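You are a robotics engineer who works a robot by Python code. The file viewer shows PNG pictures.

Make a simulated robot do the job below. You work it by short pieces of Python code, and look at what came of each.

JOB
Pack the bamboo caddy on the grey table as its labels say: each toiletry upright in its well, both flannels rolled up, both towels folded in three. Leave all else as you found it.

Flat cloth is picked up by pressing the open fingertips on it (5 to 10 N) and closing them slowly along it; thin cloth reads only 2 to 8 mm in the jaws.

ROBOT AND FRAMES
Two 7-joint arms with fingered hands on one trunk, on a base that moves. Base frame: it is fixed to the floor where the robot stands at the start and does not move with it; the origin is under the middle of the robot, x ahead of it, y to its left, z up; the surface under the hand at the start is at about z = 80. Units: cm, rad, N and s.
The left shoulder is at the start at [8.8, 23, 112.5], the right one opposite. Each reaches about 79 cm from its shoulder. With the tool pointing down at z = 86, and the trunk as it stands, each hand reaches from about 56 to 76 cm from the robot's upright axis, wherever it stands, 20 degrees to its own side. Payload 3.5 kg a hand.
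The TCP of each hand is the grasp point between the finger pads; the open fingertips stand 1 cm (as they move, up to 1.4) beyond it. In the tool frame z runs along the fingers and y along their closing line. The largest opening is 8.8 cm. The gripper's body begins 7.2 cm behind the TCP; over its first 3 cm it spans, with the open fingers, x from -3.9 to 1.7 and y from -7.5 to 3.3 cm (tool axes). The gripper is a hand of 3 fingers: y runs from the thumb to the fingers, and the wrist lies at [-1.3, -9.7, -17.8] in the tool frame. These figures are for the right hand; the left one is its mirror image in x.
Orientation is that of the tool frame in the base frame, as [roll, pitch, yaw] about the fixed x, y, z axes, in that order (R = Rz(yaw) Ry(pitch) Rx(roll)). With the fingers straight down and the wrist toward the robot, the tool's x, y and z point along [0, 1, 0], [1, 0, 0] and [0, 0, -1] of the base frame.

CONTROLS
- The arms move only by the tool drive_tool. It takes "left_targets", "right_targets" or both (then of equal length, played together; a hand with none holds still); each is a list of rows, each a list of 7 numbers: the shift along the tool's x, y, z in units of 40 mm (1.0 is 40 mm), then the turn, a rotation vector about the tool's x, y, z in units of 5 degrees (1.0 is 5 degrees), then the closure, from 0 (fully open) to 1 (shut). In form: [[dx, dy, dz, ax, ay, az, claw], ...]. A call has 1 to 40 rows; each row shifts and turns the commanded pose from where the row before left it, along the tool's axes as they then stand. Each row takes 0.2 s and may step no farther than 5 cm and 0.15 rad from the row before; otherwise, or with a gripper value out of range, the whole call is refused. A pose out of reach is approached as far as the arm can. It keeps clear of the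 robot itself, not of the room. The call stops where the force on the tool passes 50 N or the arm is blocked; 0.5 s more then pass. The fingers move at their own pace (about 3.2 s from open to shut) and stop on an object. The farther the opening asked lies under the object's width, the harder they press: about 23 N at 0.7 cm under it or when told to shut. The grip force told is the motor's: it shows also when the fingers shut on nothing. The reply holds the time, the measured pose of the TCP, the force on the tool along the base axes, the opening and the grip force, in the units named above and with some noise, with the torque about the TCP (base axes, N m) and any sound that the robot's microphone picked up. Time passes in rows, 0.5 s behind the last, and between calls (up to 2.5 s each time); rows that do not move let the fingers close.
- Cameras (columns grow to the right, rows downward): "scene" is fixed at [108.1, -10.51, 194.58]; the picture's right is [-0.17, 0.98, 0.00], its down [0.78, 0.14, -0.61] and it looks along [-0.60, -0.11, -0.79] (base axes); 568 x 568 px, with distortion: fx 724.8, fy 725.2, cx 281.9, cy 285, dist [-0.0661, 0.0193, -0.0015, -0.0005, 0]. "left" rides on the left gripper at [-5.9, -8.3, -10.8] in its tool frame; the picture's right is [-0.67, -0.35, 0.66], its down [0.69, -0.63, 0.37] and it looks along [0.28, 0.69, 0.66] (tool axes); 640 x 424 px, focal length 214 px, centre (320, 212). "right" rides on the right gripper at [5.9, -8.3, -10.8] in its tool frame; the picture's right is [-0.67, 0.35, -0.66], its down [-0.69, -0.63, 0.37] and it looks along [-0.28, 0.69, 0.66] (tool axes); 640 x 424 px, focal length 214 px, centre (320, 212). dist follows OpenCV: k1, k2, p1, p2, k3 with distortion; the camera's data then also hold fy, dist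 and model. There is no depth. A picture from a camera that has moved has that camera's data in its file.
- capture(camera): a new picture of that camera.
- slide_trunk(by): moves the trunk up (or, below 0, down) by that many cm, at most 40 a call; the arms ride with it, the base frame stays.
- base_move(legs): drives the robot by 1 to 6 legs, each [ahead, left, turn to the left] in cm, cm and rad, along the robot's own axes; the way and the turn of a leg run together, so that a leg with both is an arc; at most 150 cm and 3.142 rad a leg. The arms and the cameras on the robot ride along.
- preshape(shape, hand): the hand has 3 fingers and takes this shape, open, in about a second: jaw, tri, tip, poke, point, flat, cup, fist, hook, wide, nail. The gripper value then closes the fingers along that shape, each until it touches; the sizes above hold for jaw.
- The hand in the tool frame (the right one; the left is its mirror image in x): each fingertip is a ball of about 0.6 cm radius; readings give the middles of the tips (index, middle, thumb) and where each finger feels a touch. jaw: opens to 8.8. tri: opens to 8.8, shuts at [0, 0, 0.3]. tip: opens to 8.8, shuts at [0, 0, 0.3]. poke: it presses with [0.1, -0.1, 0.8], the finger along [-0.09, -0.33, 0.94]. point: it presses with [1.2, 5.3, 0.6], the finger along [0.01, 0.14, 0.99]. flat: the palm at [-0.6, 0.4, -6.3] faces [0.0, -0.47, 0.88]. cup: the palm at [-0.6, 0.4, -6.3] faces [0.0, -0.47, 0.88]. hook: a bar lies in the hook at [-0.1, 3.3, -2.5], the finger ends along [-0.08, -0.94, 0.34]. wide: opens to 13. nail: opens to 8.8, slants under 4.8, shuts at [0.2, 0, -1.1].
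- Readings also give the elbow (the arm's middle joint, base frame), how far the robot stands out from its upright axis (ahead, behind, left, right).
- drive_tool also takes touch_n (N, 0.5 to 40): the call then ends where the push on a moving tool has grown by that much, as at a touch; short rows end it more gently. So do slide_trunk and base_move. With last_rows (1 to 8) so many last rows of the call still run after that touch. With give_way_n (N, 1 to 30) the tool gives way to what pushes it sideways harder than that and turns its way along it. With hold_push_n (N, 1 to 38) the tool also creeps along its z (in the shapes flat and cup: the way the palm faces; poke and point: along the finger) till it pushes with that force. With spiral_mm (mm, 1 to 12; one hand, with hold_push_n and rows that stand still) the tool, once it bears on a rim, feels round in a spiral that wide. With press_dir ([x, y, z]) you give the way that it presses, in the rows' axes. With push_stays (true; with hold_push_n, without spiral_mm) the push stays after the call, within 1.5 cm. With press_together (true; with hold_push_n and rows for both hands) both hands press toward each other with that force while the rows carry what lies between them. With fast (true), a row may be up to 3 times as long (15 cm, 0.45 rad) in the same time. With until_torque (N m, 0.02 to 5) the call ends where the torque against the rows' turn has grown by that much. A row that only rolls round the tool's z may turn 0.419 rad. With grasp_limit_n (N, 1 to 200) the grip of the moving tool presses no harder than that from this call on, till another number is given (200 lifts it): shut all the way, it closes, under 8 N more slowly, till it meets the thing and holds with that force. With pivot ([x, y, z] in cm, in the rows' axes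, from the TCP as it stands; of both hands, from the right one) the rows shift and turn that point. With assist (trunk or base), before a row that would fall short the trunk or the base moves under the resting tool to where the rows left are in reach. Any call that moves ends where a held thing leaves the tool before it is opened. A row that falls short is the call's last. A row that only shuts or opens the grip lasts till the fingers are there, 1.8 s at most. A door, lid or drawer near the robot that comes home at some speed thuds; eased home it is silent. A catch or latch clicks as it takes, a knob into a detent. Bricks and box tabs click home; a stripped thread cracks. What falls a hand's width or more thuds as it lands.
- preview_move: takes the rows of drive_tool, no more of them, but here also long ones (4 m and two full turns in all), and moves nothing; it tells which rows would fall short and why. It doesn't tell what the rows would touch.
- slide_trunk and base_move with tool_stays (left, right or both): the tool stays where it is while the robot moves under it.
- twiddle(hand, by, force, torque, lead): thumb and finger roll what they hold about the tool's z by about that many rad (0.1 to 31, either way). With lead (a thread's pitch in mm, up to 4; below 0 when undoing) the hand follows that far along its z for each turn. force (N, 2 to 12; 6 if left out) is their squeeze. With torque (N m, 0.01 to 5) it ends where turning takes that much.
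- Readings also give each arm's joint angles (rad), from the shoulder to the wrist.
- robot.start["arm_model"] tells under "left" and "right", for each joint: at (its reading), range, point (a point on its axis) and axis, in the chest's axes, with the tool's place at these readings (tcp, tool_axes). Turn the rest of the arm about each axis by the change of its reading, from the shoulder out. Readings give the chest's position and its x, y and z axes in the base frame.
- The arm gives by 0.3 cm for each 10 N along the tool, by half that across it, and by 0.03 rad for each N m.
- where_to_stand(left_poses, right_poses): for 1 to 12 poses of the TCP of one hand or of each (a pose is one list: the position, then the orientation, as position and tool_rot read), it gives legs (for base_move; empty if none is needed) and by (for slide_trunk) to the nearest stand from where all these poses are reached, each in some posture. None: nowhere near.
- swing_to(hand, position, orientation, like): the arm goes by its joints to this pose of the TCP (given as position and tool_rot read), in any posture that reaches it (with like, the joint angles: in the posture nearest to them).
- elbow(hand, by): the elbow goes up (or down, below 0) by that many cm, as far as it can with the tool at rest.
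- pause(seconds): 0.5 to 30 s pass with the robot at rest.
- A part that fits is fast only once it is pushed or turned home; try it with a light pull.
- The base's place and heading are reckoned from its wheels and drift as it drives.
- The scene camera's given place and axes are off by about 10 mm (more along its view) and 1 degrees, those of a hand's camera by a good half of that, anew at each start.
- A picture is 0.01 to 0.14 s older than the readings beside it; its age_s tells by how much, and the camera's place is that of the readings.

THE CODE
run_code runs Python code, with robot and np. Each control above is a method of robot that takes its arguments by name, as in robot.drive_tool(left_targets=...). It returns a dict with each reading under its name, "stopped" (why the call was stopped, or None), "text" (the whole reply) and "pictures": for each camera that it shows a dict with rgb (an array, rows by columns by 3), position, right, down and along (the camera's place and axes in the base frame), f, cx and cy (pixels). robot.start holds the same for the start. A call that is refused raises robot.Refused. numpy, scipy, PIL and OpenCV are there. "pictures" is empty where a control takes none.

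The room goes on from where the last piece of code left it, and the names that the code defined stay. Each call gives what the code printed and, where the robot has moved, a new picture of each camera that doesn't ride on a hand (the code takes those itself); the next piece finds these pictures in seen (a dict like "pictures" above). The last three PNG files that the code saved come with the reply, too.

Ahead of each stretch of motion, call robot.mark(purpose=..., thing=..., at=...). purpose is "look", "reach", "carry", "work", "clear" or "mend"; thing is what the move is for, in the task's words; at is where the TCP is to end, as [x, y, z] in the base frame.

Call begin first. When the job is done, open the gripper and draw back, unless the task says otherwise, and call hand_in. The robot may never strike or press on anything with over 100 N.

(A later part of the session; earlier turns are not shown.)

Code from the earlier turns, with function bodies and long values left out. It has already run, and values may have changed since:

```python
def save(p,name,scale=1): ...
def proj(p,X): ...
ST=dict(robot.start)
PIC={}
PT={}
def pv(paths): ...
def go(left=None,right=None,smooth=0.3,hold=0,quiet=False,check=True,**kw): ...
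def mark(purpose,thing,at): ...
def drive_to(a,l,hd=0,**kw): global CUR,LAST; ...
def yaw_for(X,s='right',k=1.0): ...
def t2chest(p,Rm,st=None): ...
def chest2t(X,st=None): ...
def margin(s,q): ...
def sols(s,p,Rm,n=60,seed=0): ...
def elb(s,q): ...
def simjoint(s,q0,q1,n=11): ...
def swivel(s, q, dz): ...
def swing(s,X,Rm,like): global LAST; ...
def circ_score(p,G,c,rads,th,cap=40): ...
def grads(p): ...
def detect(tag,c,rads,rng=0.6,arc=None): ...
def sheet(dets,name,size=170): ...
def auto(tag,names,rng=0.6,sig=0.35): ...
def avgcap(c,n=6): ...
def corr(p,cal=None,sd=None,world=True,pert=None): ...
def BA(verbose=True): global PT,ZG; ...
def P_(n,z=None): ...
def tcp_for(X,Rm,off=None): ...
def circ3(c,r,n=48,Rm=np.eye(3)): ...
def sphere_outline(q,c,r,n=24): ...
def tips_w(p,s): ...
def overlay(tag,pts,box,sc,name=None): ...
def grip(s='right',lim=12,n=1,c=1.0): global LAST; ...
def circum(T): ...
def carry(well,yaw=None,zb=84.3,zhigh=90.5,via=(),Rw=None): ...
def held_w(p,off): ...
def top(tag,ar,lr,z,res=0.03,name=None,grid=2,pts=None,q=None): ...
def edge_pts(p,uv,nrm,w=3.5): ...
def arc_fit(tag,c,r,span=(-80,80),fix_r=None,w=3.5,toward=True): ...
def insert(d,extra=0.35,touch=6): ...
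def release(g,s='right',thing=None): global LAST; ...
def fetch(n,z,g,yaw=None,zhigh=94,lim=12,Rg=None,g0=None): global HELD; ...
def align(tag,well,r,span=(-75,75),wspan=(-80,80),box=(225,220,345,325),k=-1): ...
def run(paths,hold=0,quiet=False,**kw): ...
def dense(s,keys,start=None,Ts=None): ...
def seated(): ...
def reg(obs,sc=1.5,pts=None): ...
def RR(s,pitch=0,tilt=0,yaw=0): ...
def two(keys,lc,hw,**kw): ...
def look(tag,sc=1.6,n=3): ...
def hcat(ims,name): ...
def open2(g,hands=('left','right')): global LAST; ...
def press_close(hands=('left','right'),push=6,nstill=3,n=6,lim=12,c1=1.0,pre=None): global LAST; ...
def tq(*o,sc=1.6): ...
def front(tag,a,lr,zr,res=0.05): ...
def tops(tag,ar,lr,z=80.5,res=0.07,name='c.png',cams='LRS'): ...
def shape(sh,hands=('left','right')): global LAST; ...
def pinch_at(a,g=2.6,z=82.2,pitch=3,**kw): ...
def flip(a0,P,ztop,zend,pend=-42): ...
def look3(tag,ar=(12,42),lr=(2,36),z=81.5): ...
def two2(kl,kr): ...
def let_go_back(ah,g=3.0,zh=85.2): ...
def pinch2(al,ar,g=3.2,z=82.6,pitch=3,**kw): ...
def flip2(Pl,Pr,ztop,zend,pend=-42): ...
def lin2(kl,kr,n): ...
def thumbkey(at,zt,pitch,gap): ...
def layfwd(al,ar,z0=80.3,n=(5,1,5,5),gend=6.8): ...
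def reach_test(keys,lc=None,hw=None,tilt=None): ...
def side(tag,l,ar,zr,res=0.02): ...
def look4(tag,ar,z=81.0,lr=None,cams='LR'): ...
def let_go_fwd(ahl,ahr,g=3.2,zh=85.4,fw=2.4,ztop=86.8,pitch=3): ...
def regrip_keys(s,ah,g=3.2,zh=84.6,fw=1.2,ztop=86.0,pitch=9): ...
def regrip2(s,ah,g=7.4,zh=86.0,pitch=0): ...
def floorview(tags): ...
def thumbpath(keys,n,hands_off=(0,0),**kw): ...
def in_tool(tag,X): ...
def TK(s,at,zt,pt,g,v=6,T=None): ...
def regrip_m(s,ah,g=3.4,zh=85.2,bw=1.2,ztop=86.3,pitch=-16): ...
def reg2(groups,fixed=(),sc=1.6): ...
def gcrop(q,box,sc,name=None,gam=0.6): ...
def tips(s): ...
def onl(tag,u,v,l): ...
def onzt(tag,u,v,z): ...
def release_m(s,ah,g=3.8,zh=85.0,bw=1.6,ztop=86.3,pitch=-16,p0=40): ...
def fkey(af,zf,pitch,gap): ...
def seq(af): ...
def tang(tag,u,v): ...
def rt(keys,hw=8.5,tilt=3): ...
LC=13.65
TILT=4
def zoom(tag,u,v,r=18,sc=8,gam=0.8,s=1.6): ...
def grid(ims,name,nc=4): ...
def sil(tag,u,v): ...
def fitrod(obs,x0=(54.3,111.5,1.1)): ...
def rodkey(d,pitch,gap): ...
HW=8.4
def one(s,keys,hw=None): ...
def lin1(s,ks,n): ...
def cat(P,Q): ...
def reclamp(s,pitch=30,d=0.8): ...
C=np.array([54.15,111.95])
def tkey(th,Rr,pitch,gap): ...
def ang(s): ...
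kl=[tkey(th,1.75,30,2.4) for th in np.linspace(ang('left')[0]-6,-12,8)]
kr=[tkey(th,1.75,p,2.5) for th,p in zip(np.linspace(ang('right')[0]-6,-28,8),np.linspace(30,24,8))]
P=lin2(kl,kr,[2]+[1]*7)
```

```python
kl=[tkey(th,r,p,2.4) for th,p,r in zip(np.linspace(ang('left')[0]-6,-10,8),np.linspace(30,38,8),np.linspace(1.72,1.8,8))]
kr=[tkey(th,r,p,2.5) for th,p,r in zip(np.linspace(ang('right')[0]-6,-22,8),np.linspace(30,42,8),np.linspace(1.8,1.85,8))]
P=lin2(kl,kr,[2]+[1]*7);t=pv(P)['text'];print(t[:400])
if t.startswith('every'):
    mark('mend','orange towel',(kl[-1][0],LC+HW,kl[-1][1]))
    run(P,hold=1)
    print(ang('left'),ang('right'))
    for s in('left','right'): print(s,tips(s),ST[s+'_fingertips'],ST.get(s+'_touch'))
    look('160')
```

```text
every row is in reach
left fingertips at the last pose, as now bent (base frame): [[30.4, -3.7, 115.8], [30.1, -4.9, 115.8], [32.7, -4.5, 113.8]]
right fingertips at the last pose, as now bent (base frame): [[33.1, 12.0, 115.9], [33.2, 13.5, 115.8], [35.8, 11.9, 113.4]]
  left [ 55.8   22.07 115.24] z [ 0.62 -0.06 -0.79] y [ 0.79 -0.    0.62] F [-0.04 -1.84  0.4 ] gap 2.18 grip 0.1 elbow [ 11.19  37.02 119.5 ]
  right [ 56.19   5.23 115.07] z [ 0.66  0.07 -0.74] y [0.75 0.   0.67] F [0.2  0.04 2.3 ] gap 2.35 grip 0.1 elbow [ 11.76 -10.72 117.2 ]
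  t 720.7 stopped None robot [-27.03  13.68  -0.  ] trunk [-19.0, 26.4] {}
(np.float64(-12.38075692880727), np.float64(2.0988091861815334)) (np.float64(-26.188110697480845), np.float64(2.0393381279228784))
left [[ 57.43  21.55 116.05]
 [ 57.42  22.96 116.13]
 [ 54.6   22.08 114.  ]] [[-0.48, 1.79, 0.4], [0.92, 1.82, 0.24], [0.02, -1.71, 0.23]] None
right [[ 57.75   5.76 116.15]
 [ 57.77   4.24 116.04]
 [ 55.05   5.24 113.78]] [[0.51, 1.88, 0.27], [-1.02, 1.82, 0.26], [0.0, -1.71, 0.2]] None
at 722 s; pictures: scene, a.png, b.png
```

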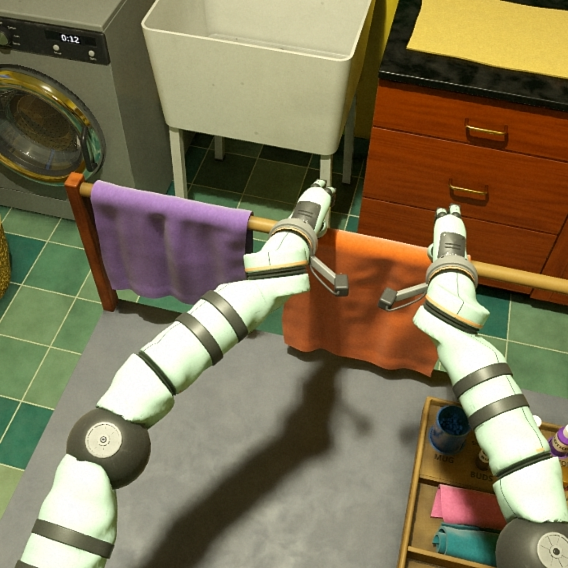

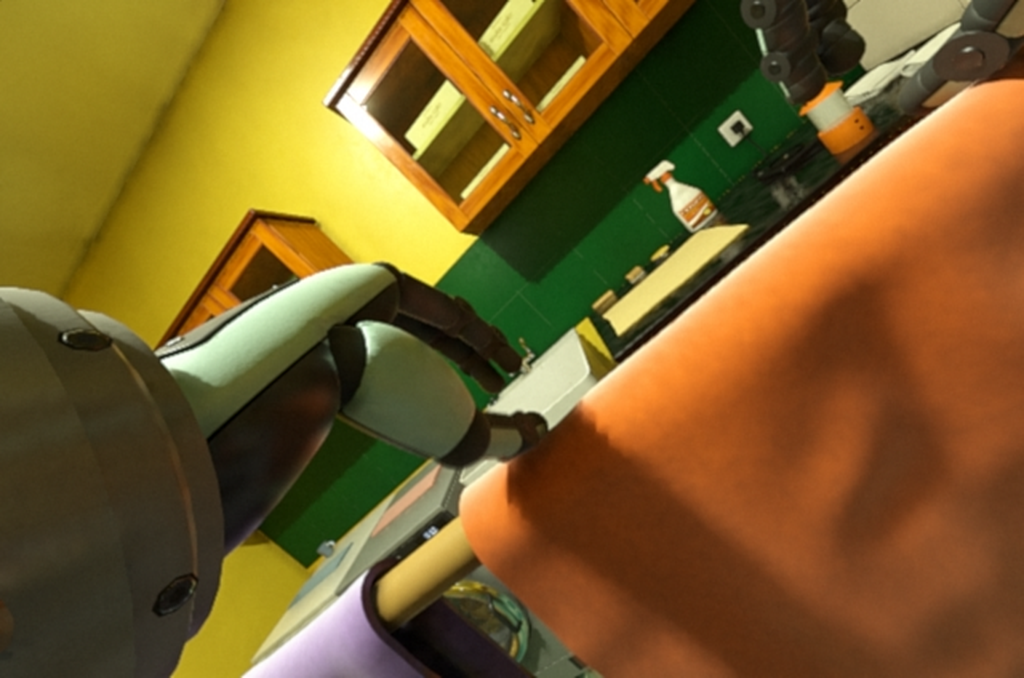

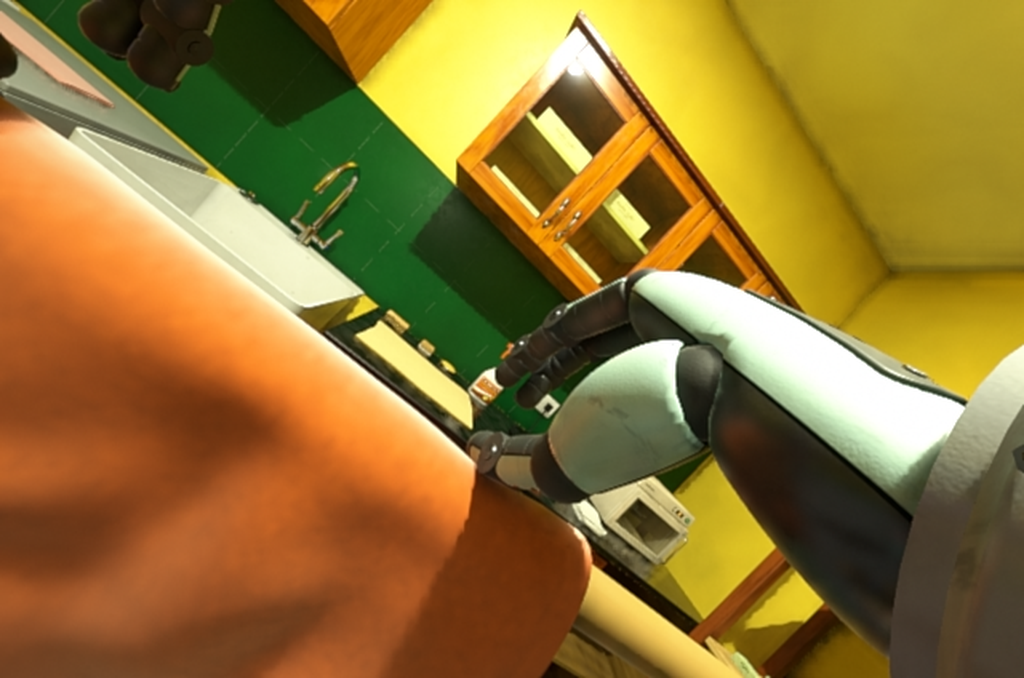

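```python
gcrop(PIC['S160'],(265,320,455,410),6,'a.png',0.7)
gcrop(PIC['S151'],(265,290,455,400),6,'b.png',0.7)
for z in(80.5,82,84): print(z,onzt('S160',285,343,z),onzt('S160',431,376.5,z))
print('orange front-left at first',tq(('S151',280,318),('L153',435.5,361),('L152',233.5,139.3),sc=1))
```

```text
80.5 [54.17 26.95 80.5 ] [54.04 -0.24 80.5 ]
82 [53.24 26.73 82.  ] [53.11 -0.1  82.  ]
84 [52.01 26.45 84.  ] [51.88  0.09 84.  ]
orange front-left at first (array([53.12, 27.28, 89.97]), [0.43, 0.41, 0.07])
at 722 s; pictures: a.png, b.png
```

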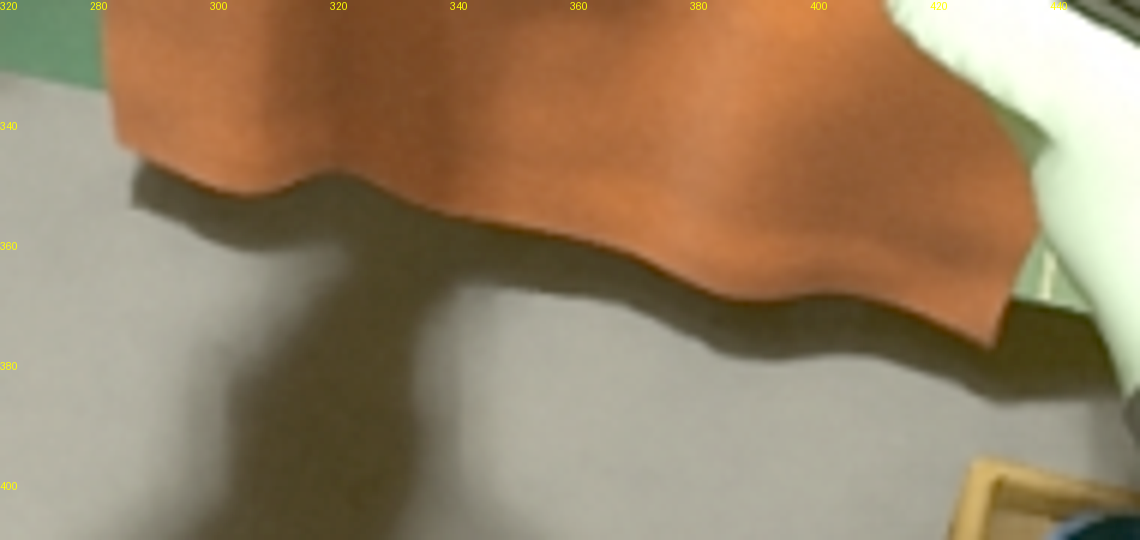

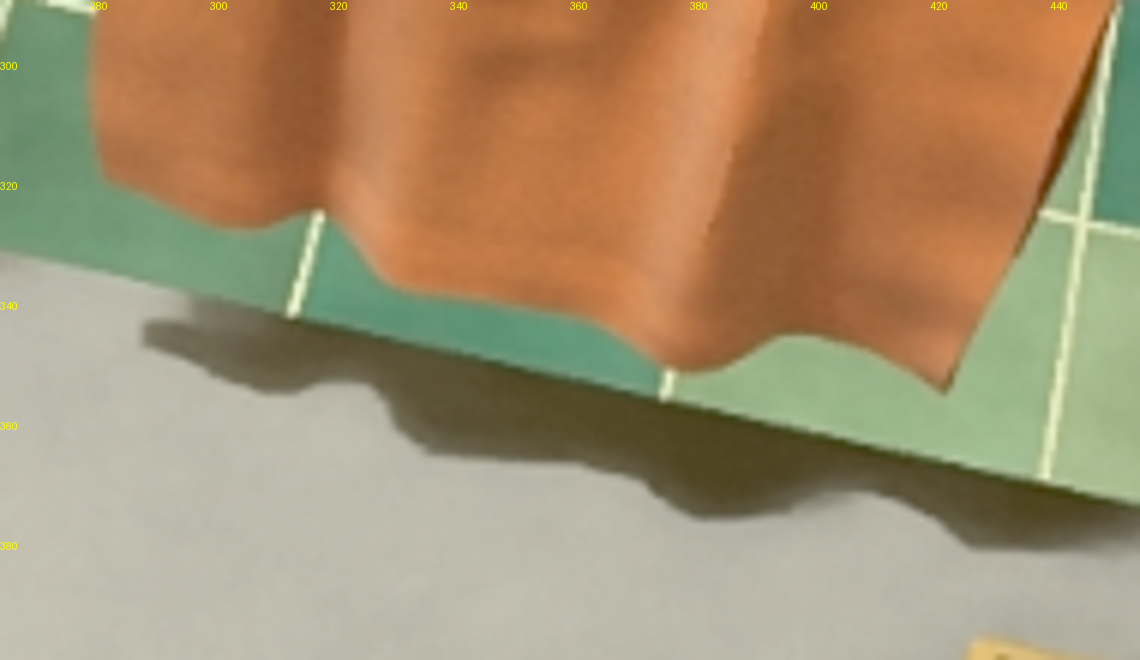

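```python
mark('reach','orange towel',(53.75,LC+HW,112.65))
def path1(s,ks,n): return lin2(ks,ks,n)[s]
kl=[tkey(10,1.76,35,2.4),tkey(33,1.74,32,2.4),tkey(33,1.74,32,2.4),tkey(42,2.6,31,3.0),tkey(75,2.8,30,4.2),rodkey(0.8,30,4.2),rodkey(0.8,30,0),rodkey(0.8,30,0)]
kr=[tkey(-8,1.8,39,2.5),tkey(6,1.78,36,2.5),tkey(18,2.6,34,3.0),tkey(48,2.8,31,3.8),tkey(78,2.8,30,4.2),rodkey(0.8,30,4.2),rodkey(0.8,30,0),rodkey(0.8,30,0)]
P={'left':path1('left',kl,[2,2,12,2,3,3,4,3]),'right':path1('right',kr,[2,1,2,2,2,3,4,15])}
print(len(P['left']),len(P['right']),pv(P)['text'][:30])
run(P,grasp_limit_n=9)
for s in('left','right'): print(s,tips(s),ST[s+'_fingertips'])
look('161');gcrop(PIC['S161'],(265,320,455,410),6,'c.png',0.7)
```

```text
32 32 every row is in reach
left fin
  left [ 53.66  21.98 112.67] z [ 0.5  -0.07 -0.86] y [0.87 0.01 0.5 ] F [-0.94 -0.9   3.1 ] gap 2.49 grip 8.9 elbow [ 11.09  38.53 119.7 ]
  right [ 53.7    5.23 112.63] z [ 0.5   0.07 -0.86] y [ 0.87 -0.    0.5 ] F [-0.92 -0.49  1.9 ] gap 2.38 grip 9.1 elbow [ 11.61 -11.46 117.8 ]
  t 730.5 stopped None robot [-27.04  13.68  -0.  ] trunk [-19.0, 26.4] {'left_mean force': [0.94, 0.85, 2.27], 'right_mean force': [1.22, 0.21, 1.76]}
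left [[ 55.38  21.43 113.33]
 [ 55.44  22.9  113.29]
 [ 52.29  22.01 111.67]] [[-0.54, 1.81, 0.33], [0.93, 1.85, 0.28], [0.05, -1.69, 0.18]]
right [[ 55.43   5.77 113.26]
 [ 55.55   4.39 113.21]
 [ 52.25   5.3  111.39]] [[0.52, 1.81, 0.36], [-0.86, 1.89, 0.36], [0.04, -1.88, 0.35]]
at 732 s; pictures: scene, a.png, b.png, c.png
```

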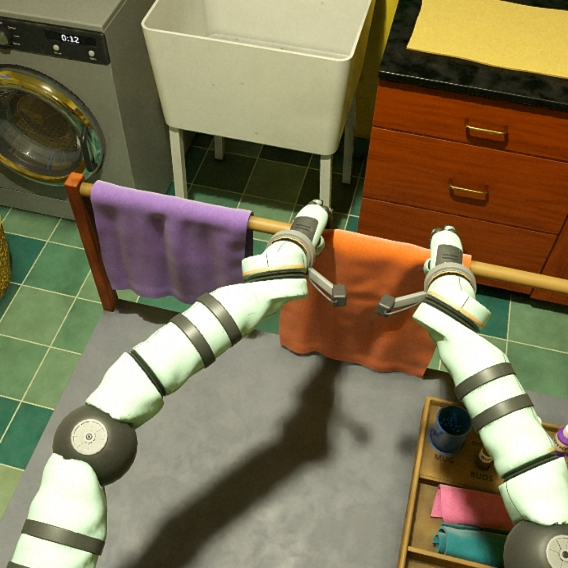

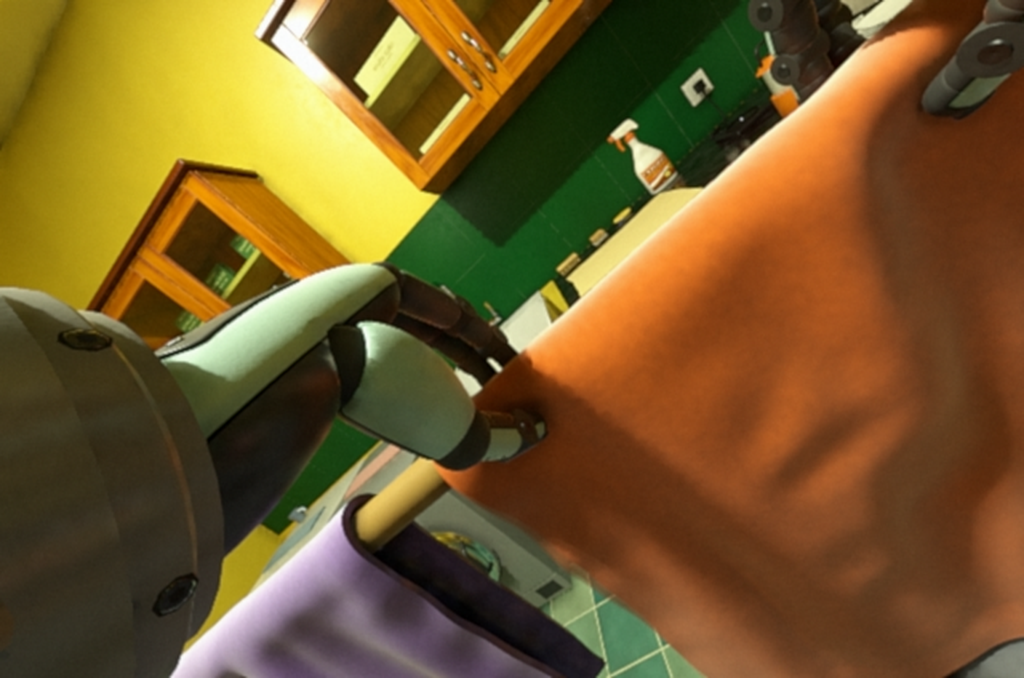

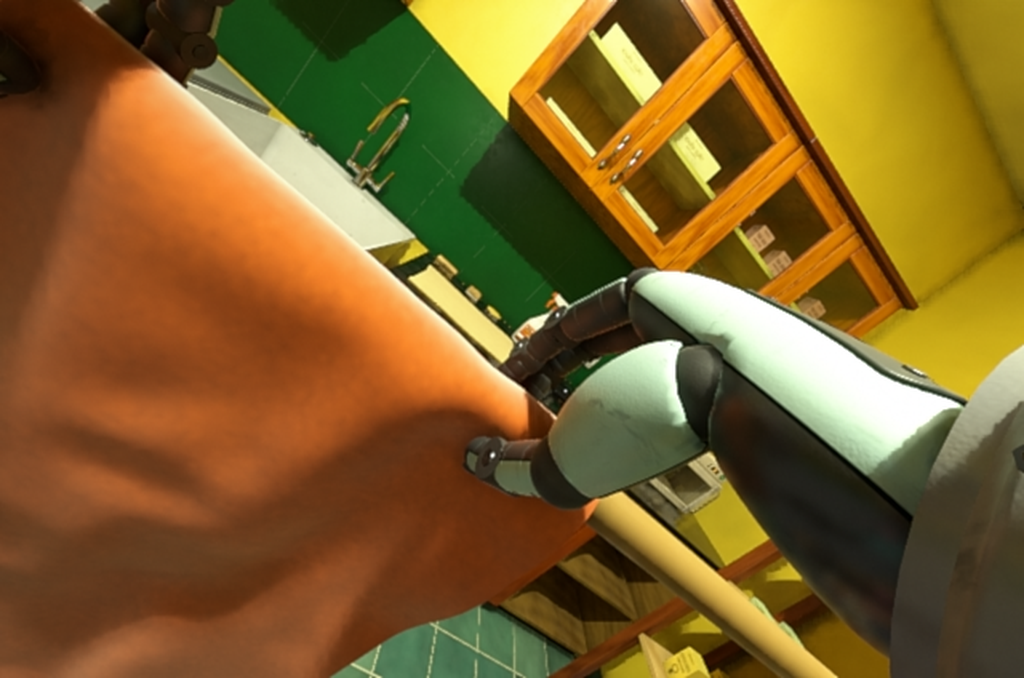

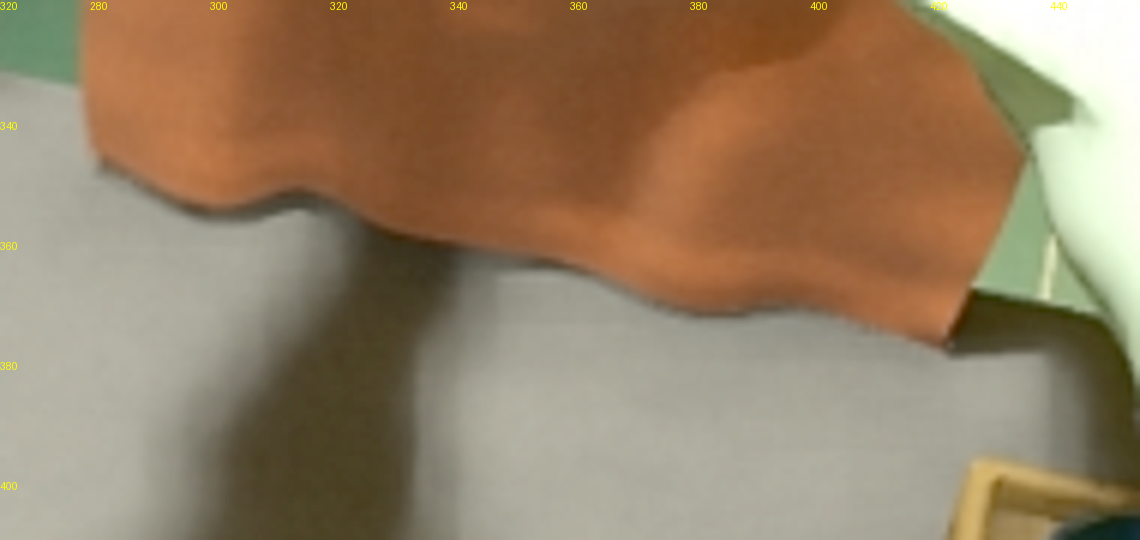

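```python
mark('carry','orange towel',(30,LC+HW,120.5))
ks=[rodkey(2.2,30,0),rodkey(2.9,30,0)]
P=lin2(ks,ks,[9,4]);run(P,grasp_limit_n=13)
for s in('left','right'): print(s,ST[s+'_fingertips'])
ok=all(ST[s+'_fingertips'][2][1]<-0.4 for s in('left','right'))
if ok:
    go(**two([(50,119,28,0,10),(42,122,24,0,14),(30,120.5,15,0,16)],LC,HW,tilt=TILT),smooth=0.5,grasp_limit_n=15)
    for s in('left','right'): print(s,ST[s+'_fingertips'])
look('162')
```

```text
left [ 52.72  22.16 114.37] z [ 0.5  -0.07 -0.86] y [0.87 0.   0.5 ] F [ 1.03 -2.55  1.3 ] gap 1.2 grip 13.6 elbow [ 10.78  39.58 120.8 ]
  right [ 52.79   5.21 114.43] z [ 0.5   0.07 -0.86] y [ 0.87 -0.    0.5 ] F [ 0.27  1.18 -1.1 ] gap 0.92 grip 12.8 elbow [ 11.35 -12.23 118.7 ]
  t 735.0 stopped None robot [-27.04  13.68  -0.  ] trunk [-19.0, 26.4] {}
left [[-0.51, 1.0, 0.32], [0.93, 1.03, 0.28], [-0.13, -0.59, 0.0]]
right [[0.6, 0.91, 0.32], [-0.98, 0.8, 0.18], [0.12, -0.64, 0.1]]
  left [ 29.97  22.1  120.42] z [ 0.26 -0.07 -0.96] y [ 0.97 -0.    0.26] F [ 1.36 -1.15  0.8 ] gap 0.62 grip 14.9 elbow [  3.24  50.1  130.  ]
  right [ 29.93   5.27 120.46] z [ 0.26  0.07 -0.96] y [0.97 0.   0.26] F [0.57 0.73 0.  ] gap 0.42 grip 14.8 elbow [  5.59 -22.58 126.2 ]
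  t 738.2 stopped None robot [-27.04  13.68  -0.  ] trunk [-19.0, 26.4] {}
left [[-0.38, 0.93, 0.26], [0.92, 0.73, 0.19], [-0.09, -0.69, 0.19]]
right [[0.62, 0.83, 0.33], [-1.01, 0.58, 0.37], [0.19, -0.56, 0.16]]
at 739 s; pictures: scene, a.png, b.png
```

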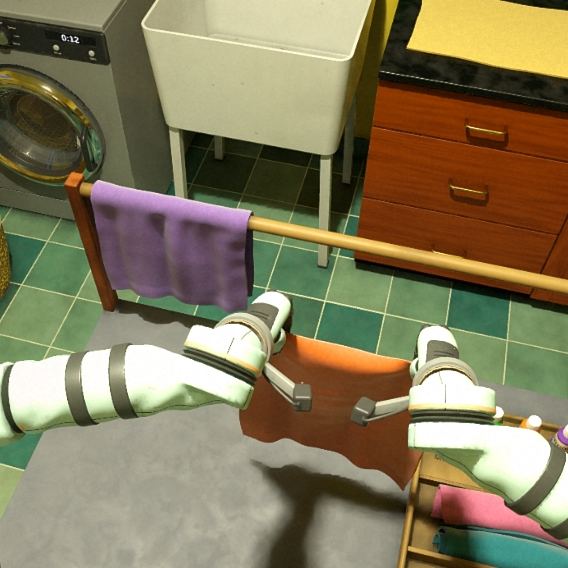

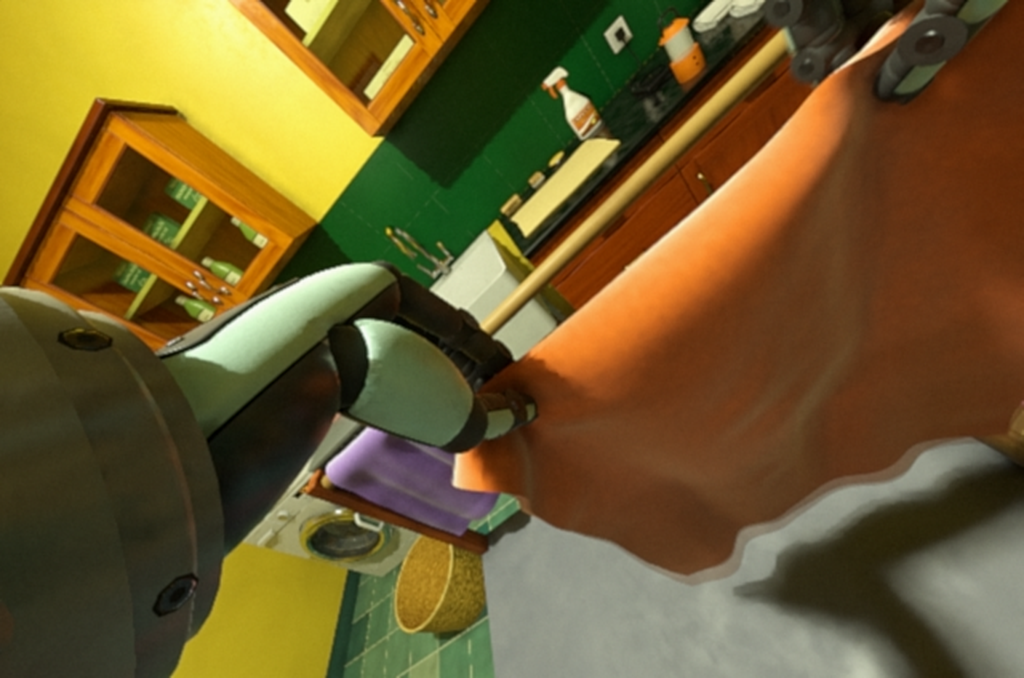

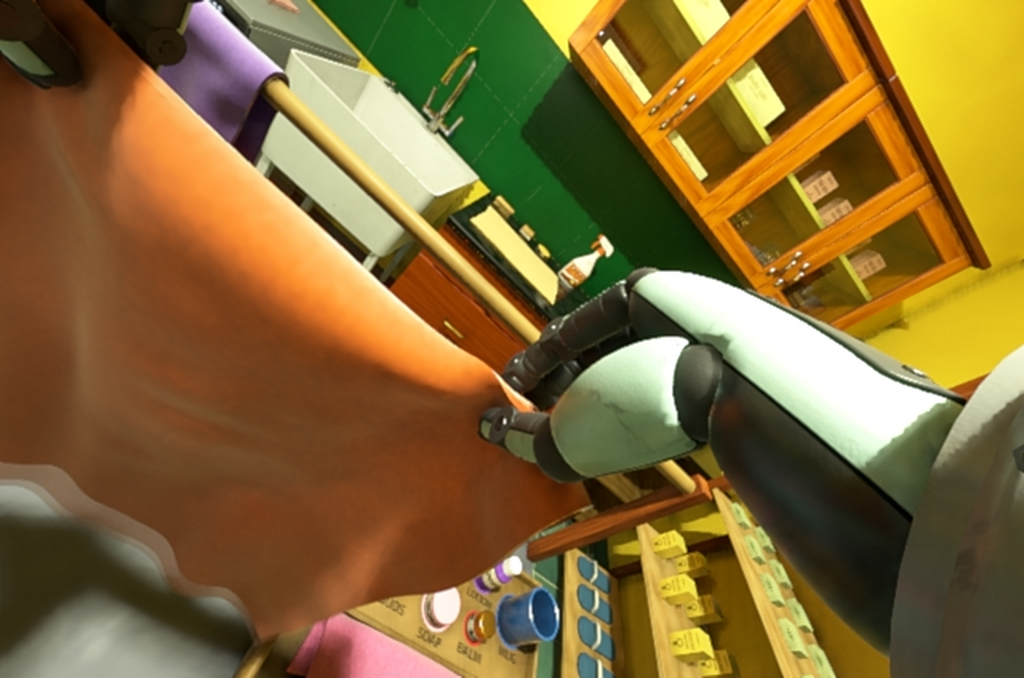

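```python
look('163',n=1)
hcat([zoom('L162',880,50,30,6,0.6),zoom('L163',880,50,30,6,0.6),zoom('R162',510,400,30,6,0.6),zoom('R163',510,400,30,6,0.6)],'a.png')
hcat([zoom('R162',70,50,30,6,0.6),zoom('R163',70,50,30,6,0.6),zoom('L162',510,390,30,6,0.6),zoom('L163',510,390,30,6,0.6)],'b.png')
save(PIC['S163'],'c.png',1.6)
print('corners',tq(('S163',242,433),('L163',690,575)))
```

```text
corners (array([33.58, 29.08, 83.16]), [0.04, 0.04])
at 742 s; pictures: a.png, b.png, c.png
```

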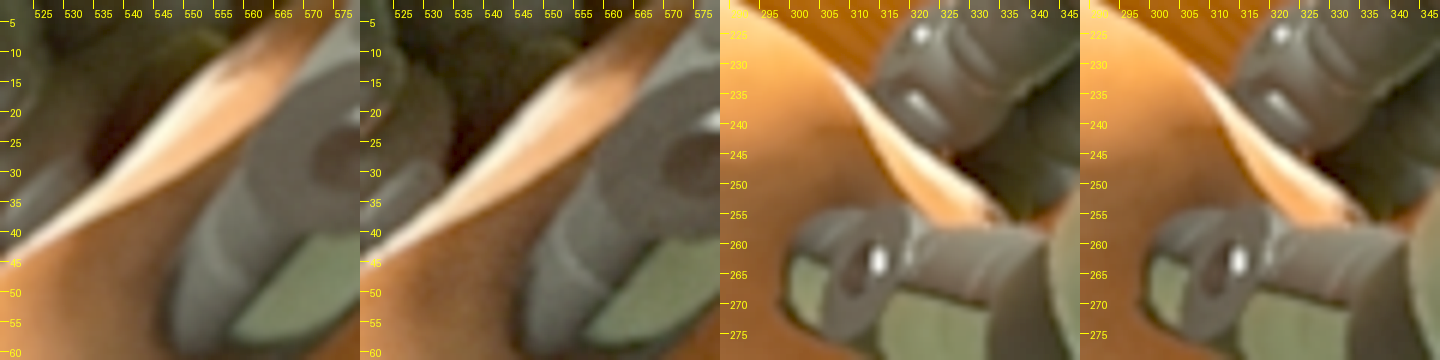

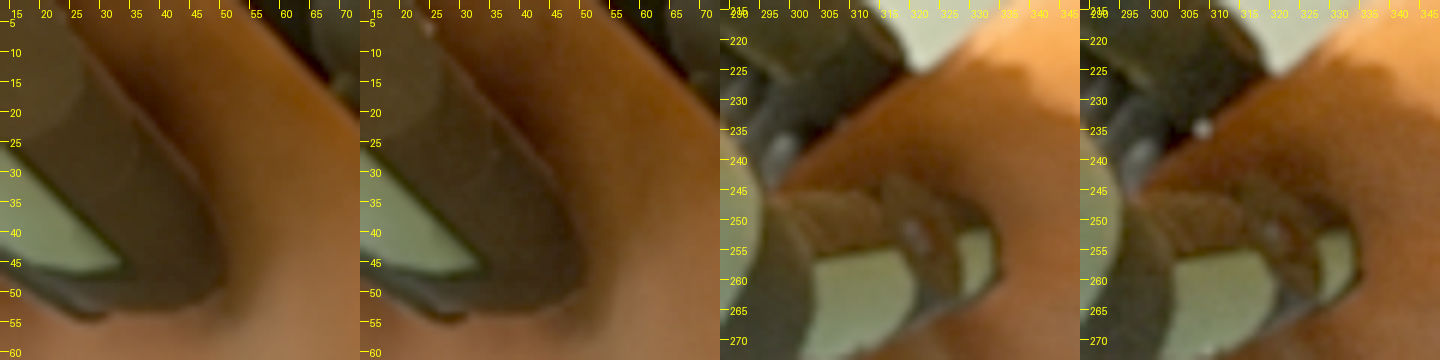

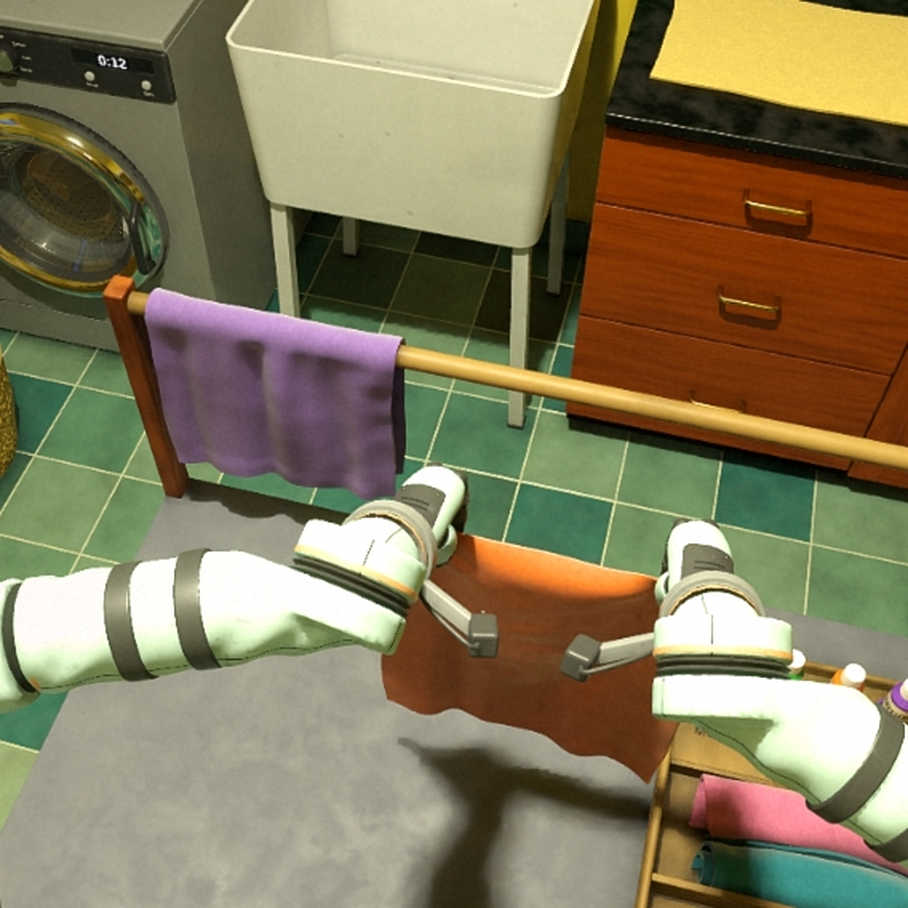

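```python
mark('carry','orange towel',(20,-16.75+HW,120.5))
drive_to(-37.0,-16.75)
LC=-16.75
for s in('left','right'): print(s,ST[s+'_fingertips'])
look('164')
for t in('L164','R164'):
    print(t,{n:np.round((proj(corr(PIC[t]),PT[n])[0]+.5)*1.6-.5) for n in PT if n in('cadNR','cadNL','cadFR','cadFL','postR','postL')})
```

```text
[[-9.93, -30.44, 0.0021]]
  left [ 20.27  -8.51 120.46] z [ 0.26 -0.07 -0.96] y [ 0.97 -0.    0.26] F [ 0.63 -0.08  1.3 ] gap 0.59 grip 15.2 elbow [ -6.4   19.58 130.  ]
  right [ 20.2  -25.34 120.41] z [ 0.26  0.06 -0.96] y [0.97 0.   0.26] F [-0.22  1.08  0.  ] gap 0.45 grip 14.8 elbow [ -4.25 -53.13 126.1 ]
  t 745.2 stopped None robot [-36.47 -16.15   0.  ] trunk [-19.4, 26.1] {}
left [[-0.3, 0.78, 0.38], [1.05, 0.74, 0.2], [-0.07, -0.75, 0.14]]
right [[0.38, 0.77, 0.27], [-0.95, 0.62, 0.21], [0.07, -0.59, 0.17]]
L164 {'cadNR': array([590., 426.]), 'cadNL': array([767., 285.]), 'cadFR': array([ 958., 1100.]), 'postR': array([234., 531.]), 'cadFL': array([2236.,  938.]), 'postL': array([645., 107.])}
R164 {'cadNR': array([232., 284.]), 'cadNL': array([420., 428.]), 'cadFR': array([-1799.,  1164.]), 'postR': array([-366., -648.]), 'cadFL': array([   6., 1203.]), 'postL': array([560., 303.])}
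at 747 s; pictures: scene, a.png, b.png
```

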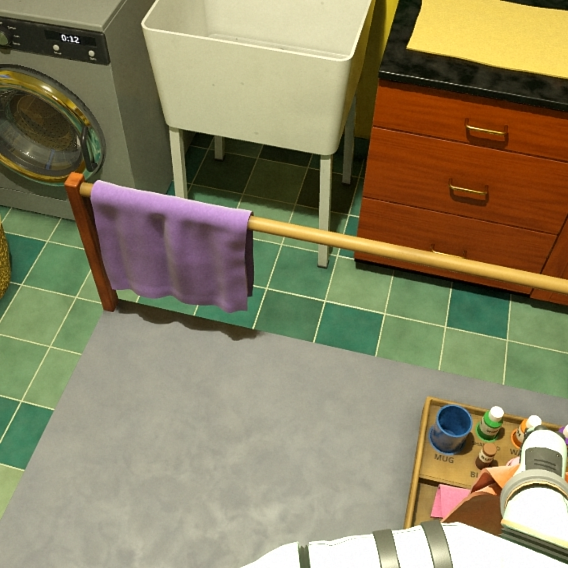

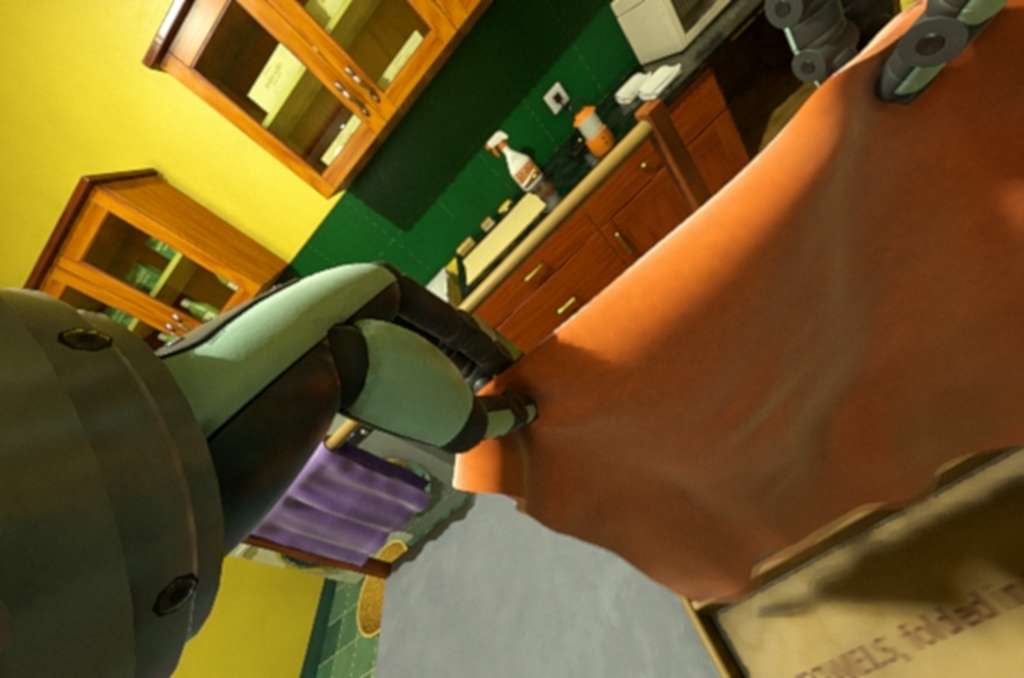

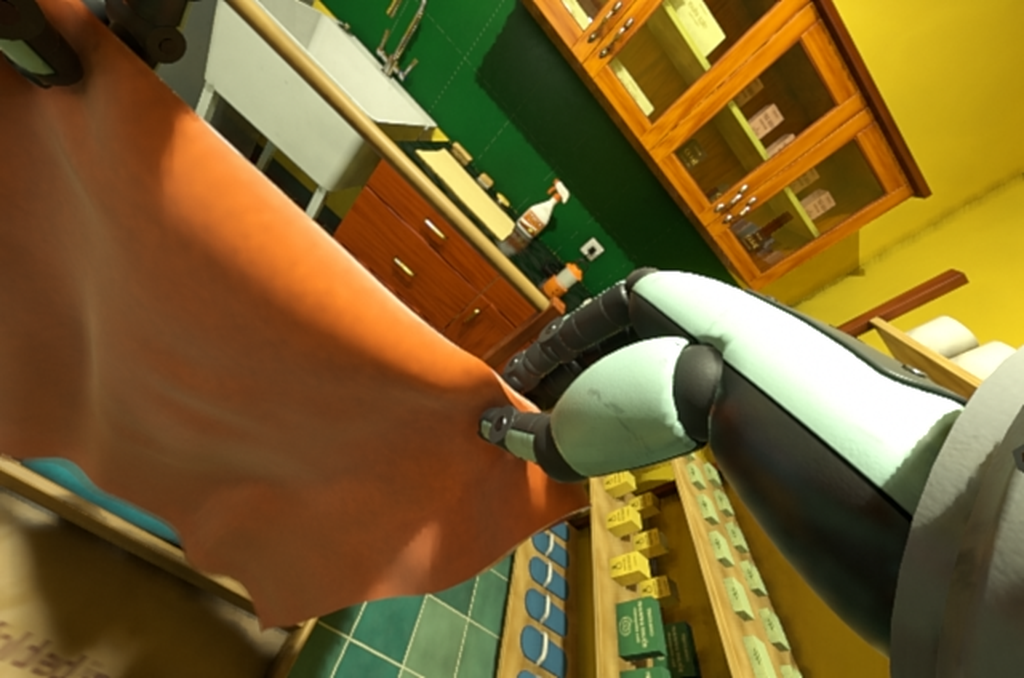

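```python
look('165',n=2)
def T(t,ar=(-3,25),lr=(-36,3),z=81.1,res=0.06): return top(t,ar,lr,z,res,None,5)
grid([T('L151'),T('R151'),T('L165'),T('R165')],'a.png',2)
grid([zoom('L165',652,110,20,8),zoom('R165',557,303,20,8),zoom('L165',705,610,20,8),zoom('L151',490,555,20,8)],'b.png')
```

```text
at 749 s; pictures: a.png, b.png
```

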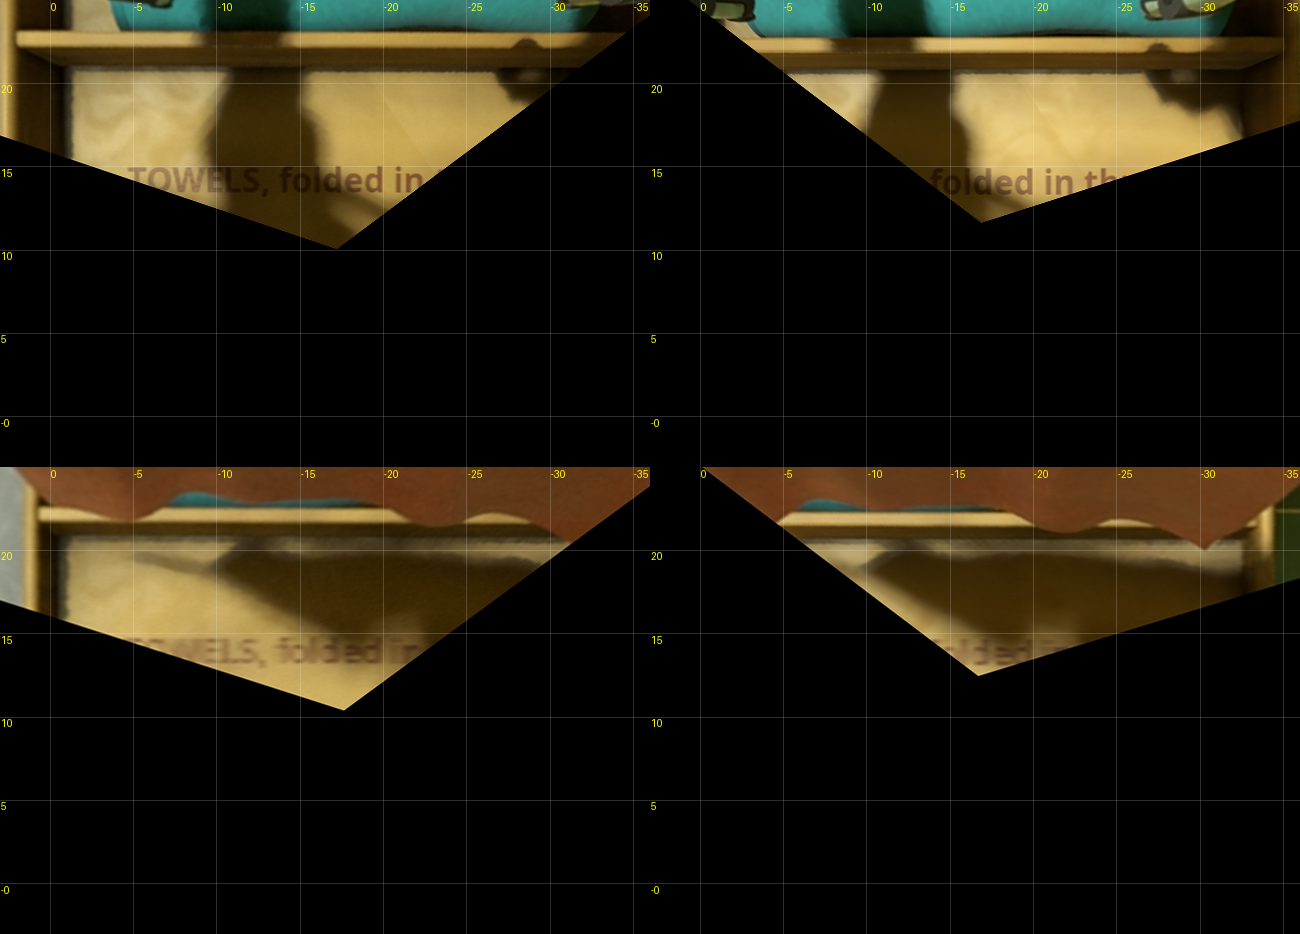

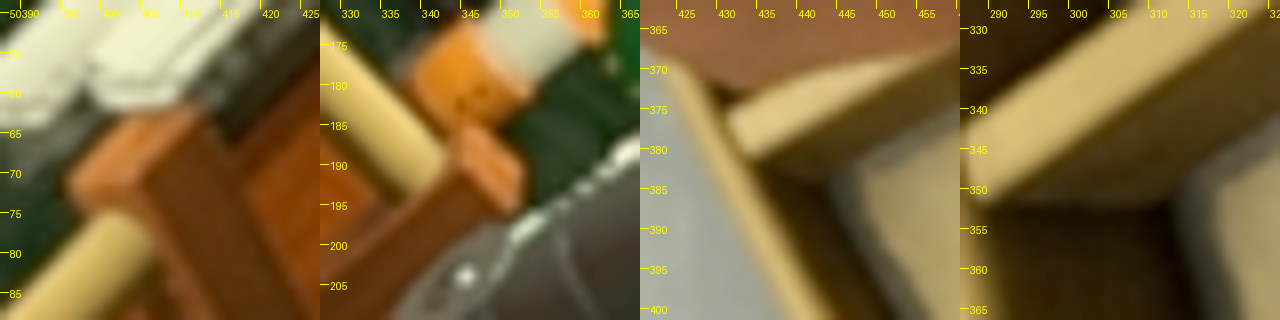

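```python
LC=-16.6
full=[(18.9,114.6,12,0,8),(18.6,112.3,10,0,6),(15.6,111.0,10,0,7),(12.5,107.5,10,0,8),(2.6,97.6,8,0,9),(3.0,95.6,5,0,6),(5.2,93.4,0,0,7),(8.3,91.2,-6,0,8),(14.5,85.8,-20,0,8),(16.5,83.4,-25,0,6)]
print(reach_test([k[:3] for k in full],LC,HW,TILT)[:500])
mark('carry','orange towel',(16.5,LC+HW,83.4))
go(**two(full[:4],LC,HW,tilt=TILT),smooth=0.3)
look('166',n=2)
```

```text
left hand would fall short: row 5 (row 5: joint 4 at its end (1 is at the shoulder); short by 2.2 cm and 0.0 rad; another posture of the arm reaches the last pose; with assist the robot looks for a place from which the rows are in reach)
right hand would fall short: row 5 (row 5: joint 4 at its end (1 is at the shoulder); short by 2.2 cm and 0.0 rad; another posture of the arm reaches the last pose; with assist the robot looks for a place from which the rows are in reach)
left fingertips at the 
  left [ 12.51  -8.18 107.51] z [ 0.17 -0.07 -0.98] y [0.98 0.   0.17] F [0.8  0.06 0.3 ] gap 0.59 grip 15.4 elbow [ -6.23  22.27 127.2 ]
  right [ 12.49 -24.97 107.53] z [ 0.17  0.07 -0.98] y [ 0.99 -0.    0.17] F [0.7  1.06 2.1 ] gap 0.45 grip 15.2 elbow [ -4.5  -55.94 122.9 ]
  t 752.4 stopped None robot [-36.46 -16.14   0.  ] trunk [-19.4, 26.1] {}
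at 753 s; pictures: scene, a.png, b.png
```

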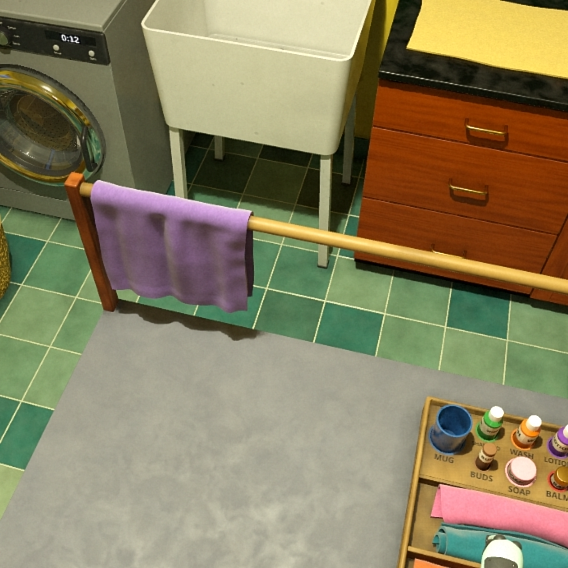

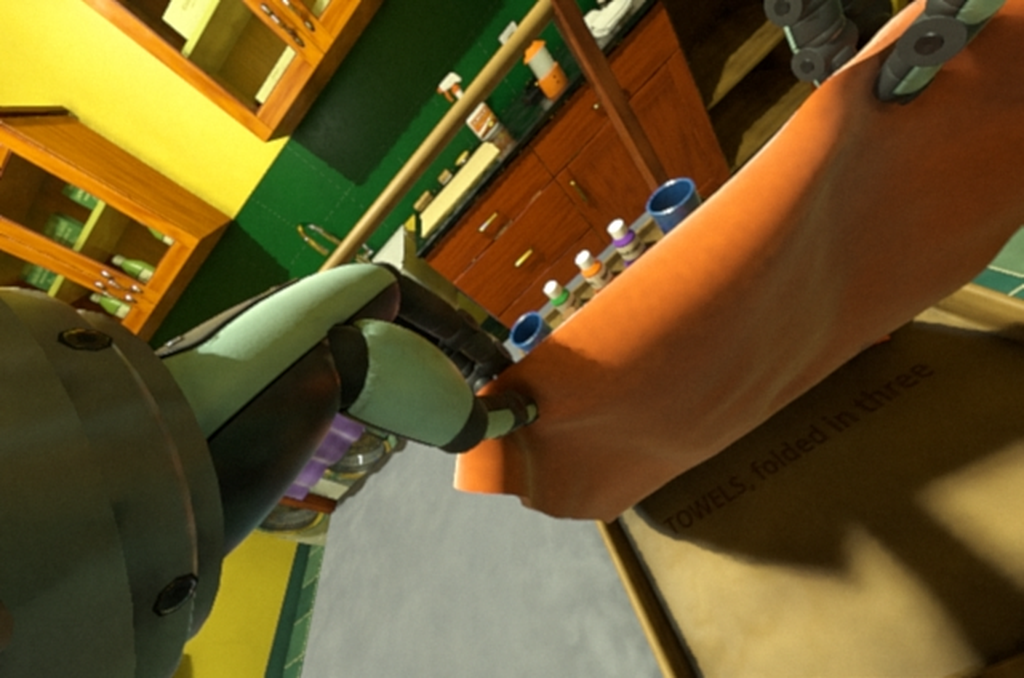

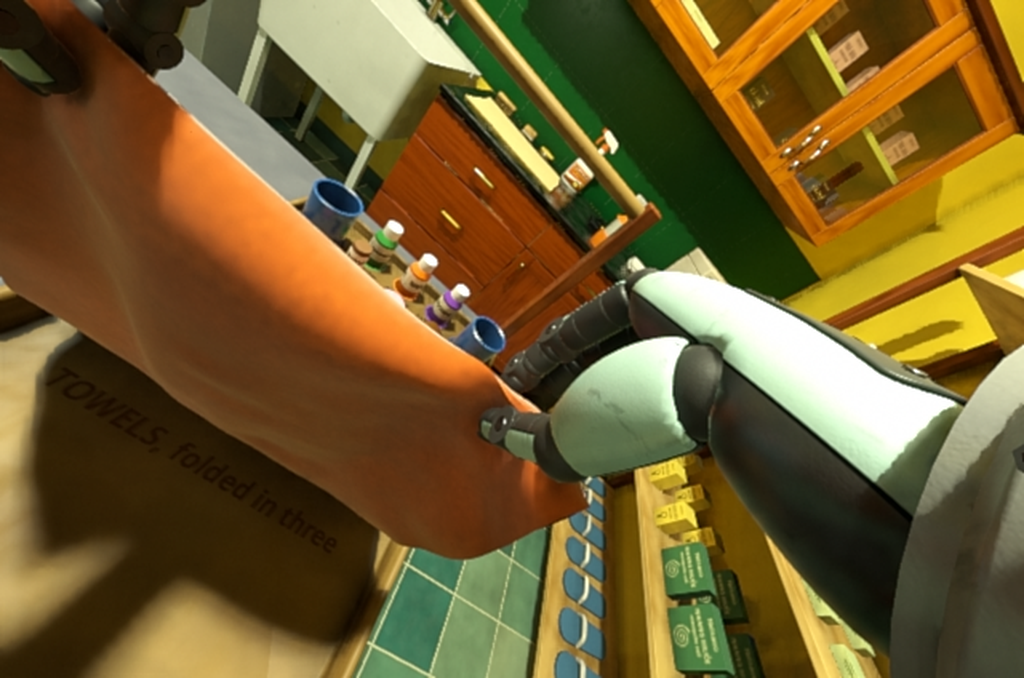

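```python
print(onzt('L166',888/1.6,338/1.6,81.3))
gcrop(PIC['S166'],(390,520,568,568),6,'a.png',0.8)
hcat([zoom('L166',890,335,40,6,0.5),top('S166',(14,30),(-24,3),81.3,0.04,None,5)],'b.png')
rest=[(7.5,102.5,0,0,9),(2.6,97.6,-6,0,9),(3.0,95.6,-6,0,6),(5.2,93.4,-6,0,7),(8.3,91.2,-8,0,8),(14.5,85.8,-20,0,8),(16.5,83.4,-25,0,6)]
print(reach_test([k[:3] for k in rest],LC,HW,TILT)[:500])
```

```text
[ 16.83 -28.73  81.3 ]
every row is in reach
left fingertips at the last pose, as now bent (base frame): [[75.3, 18.0, 82.8], [75.1, 16.7, 82.9], [76.7, 17.5, 83.6]]
right fingertips at the last pose, as now bent (base frame): [[78.5, 33.8, 82.8], [78.9, 35.2, 82.9], [79.7, 33.9, 83.5]]
at 754 s; pictures: scene, a.png, b.png
```

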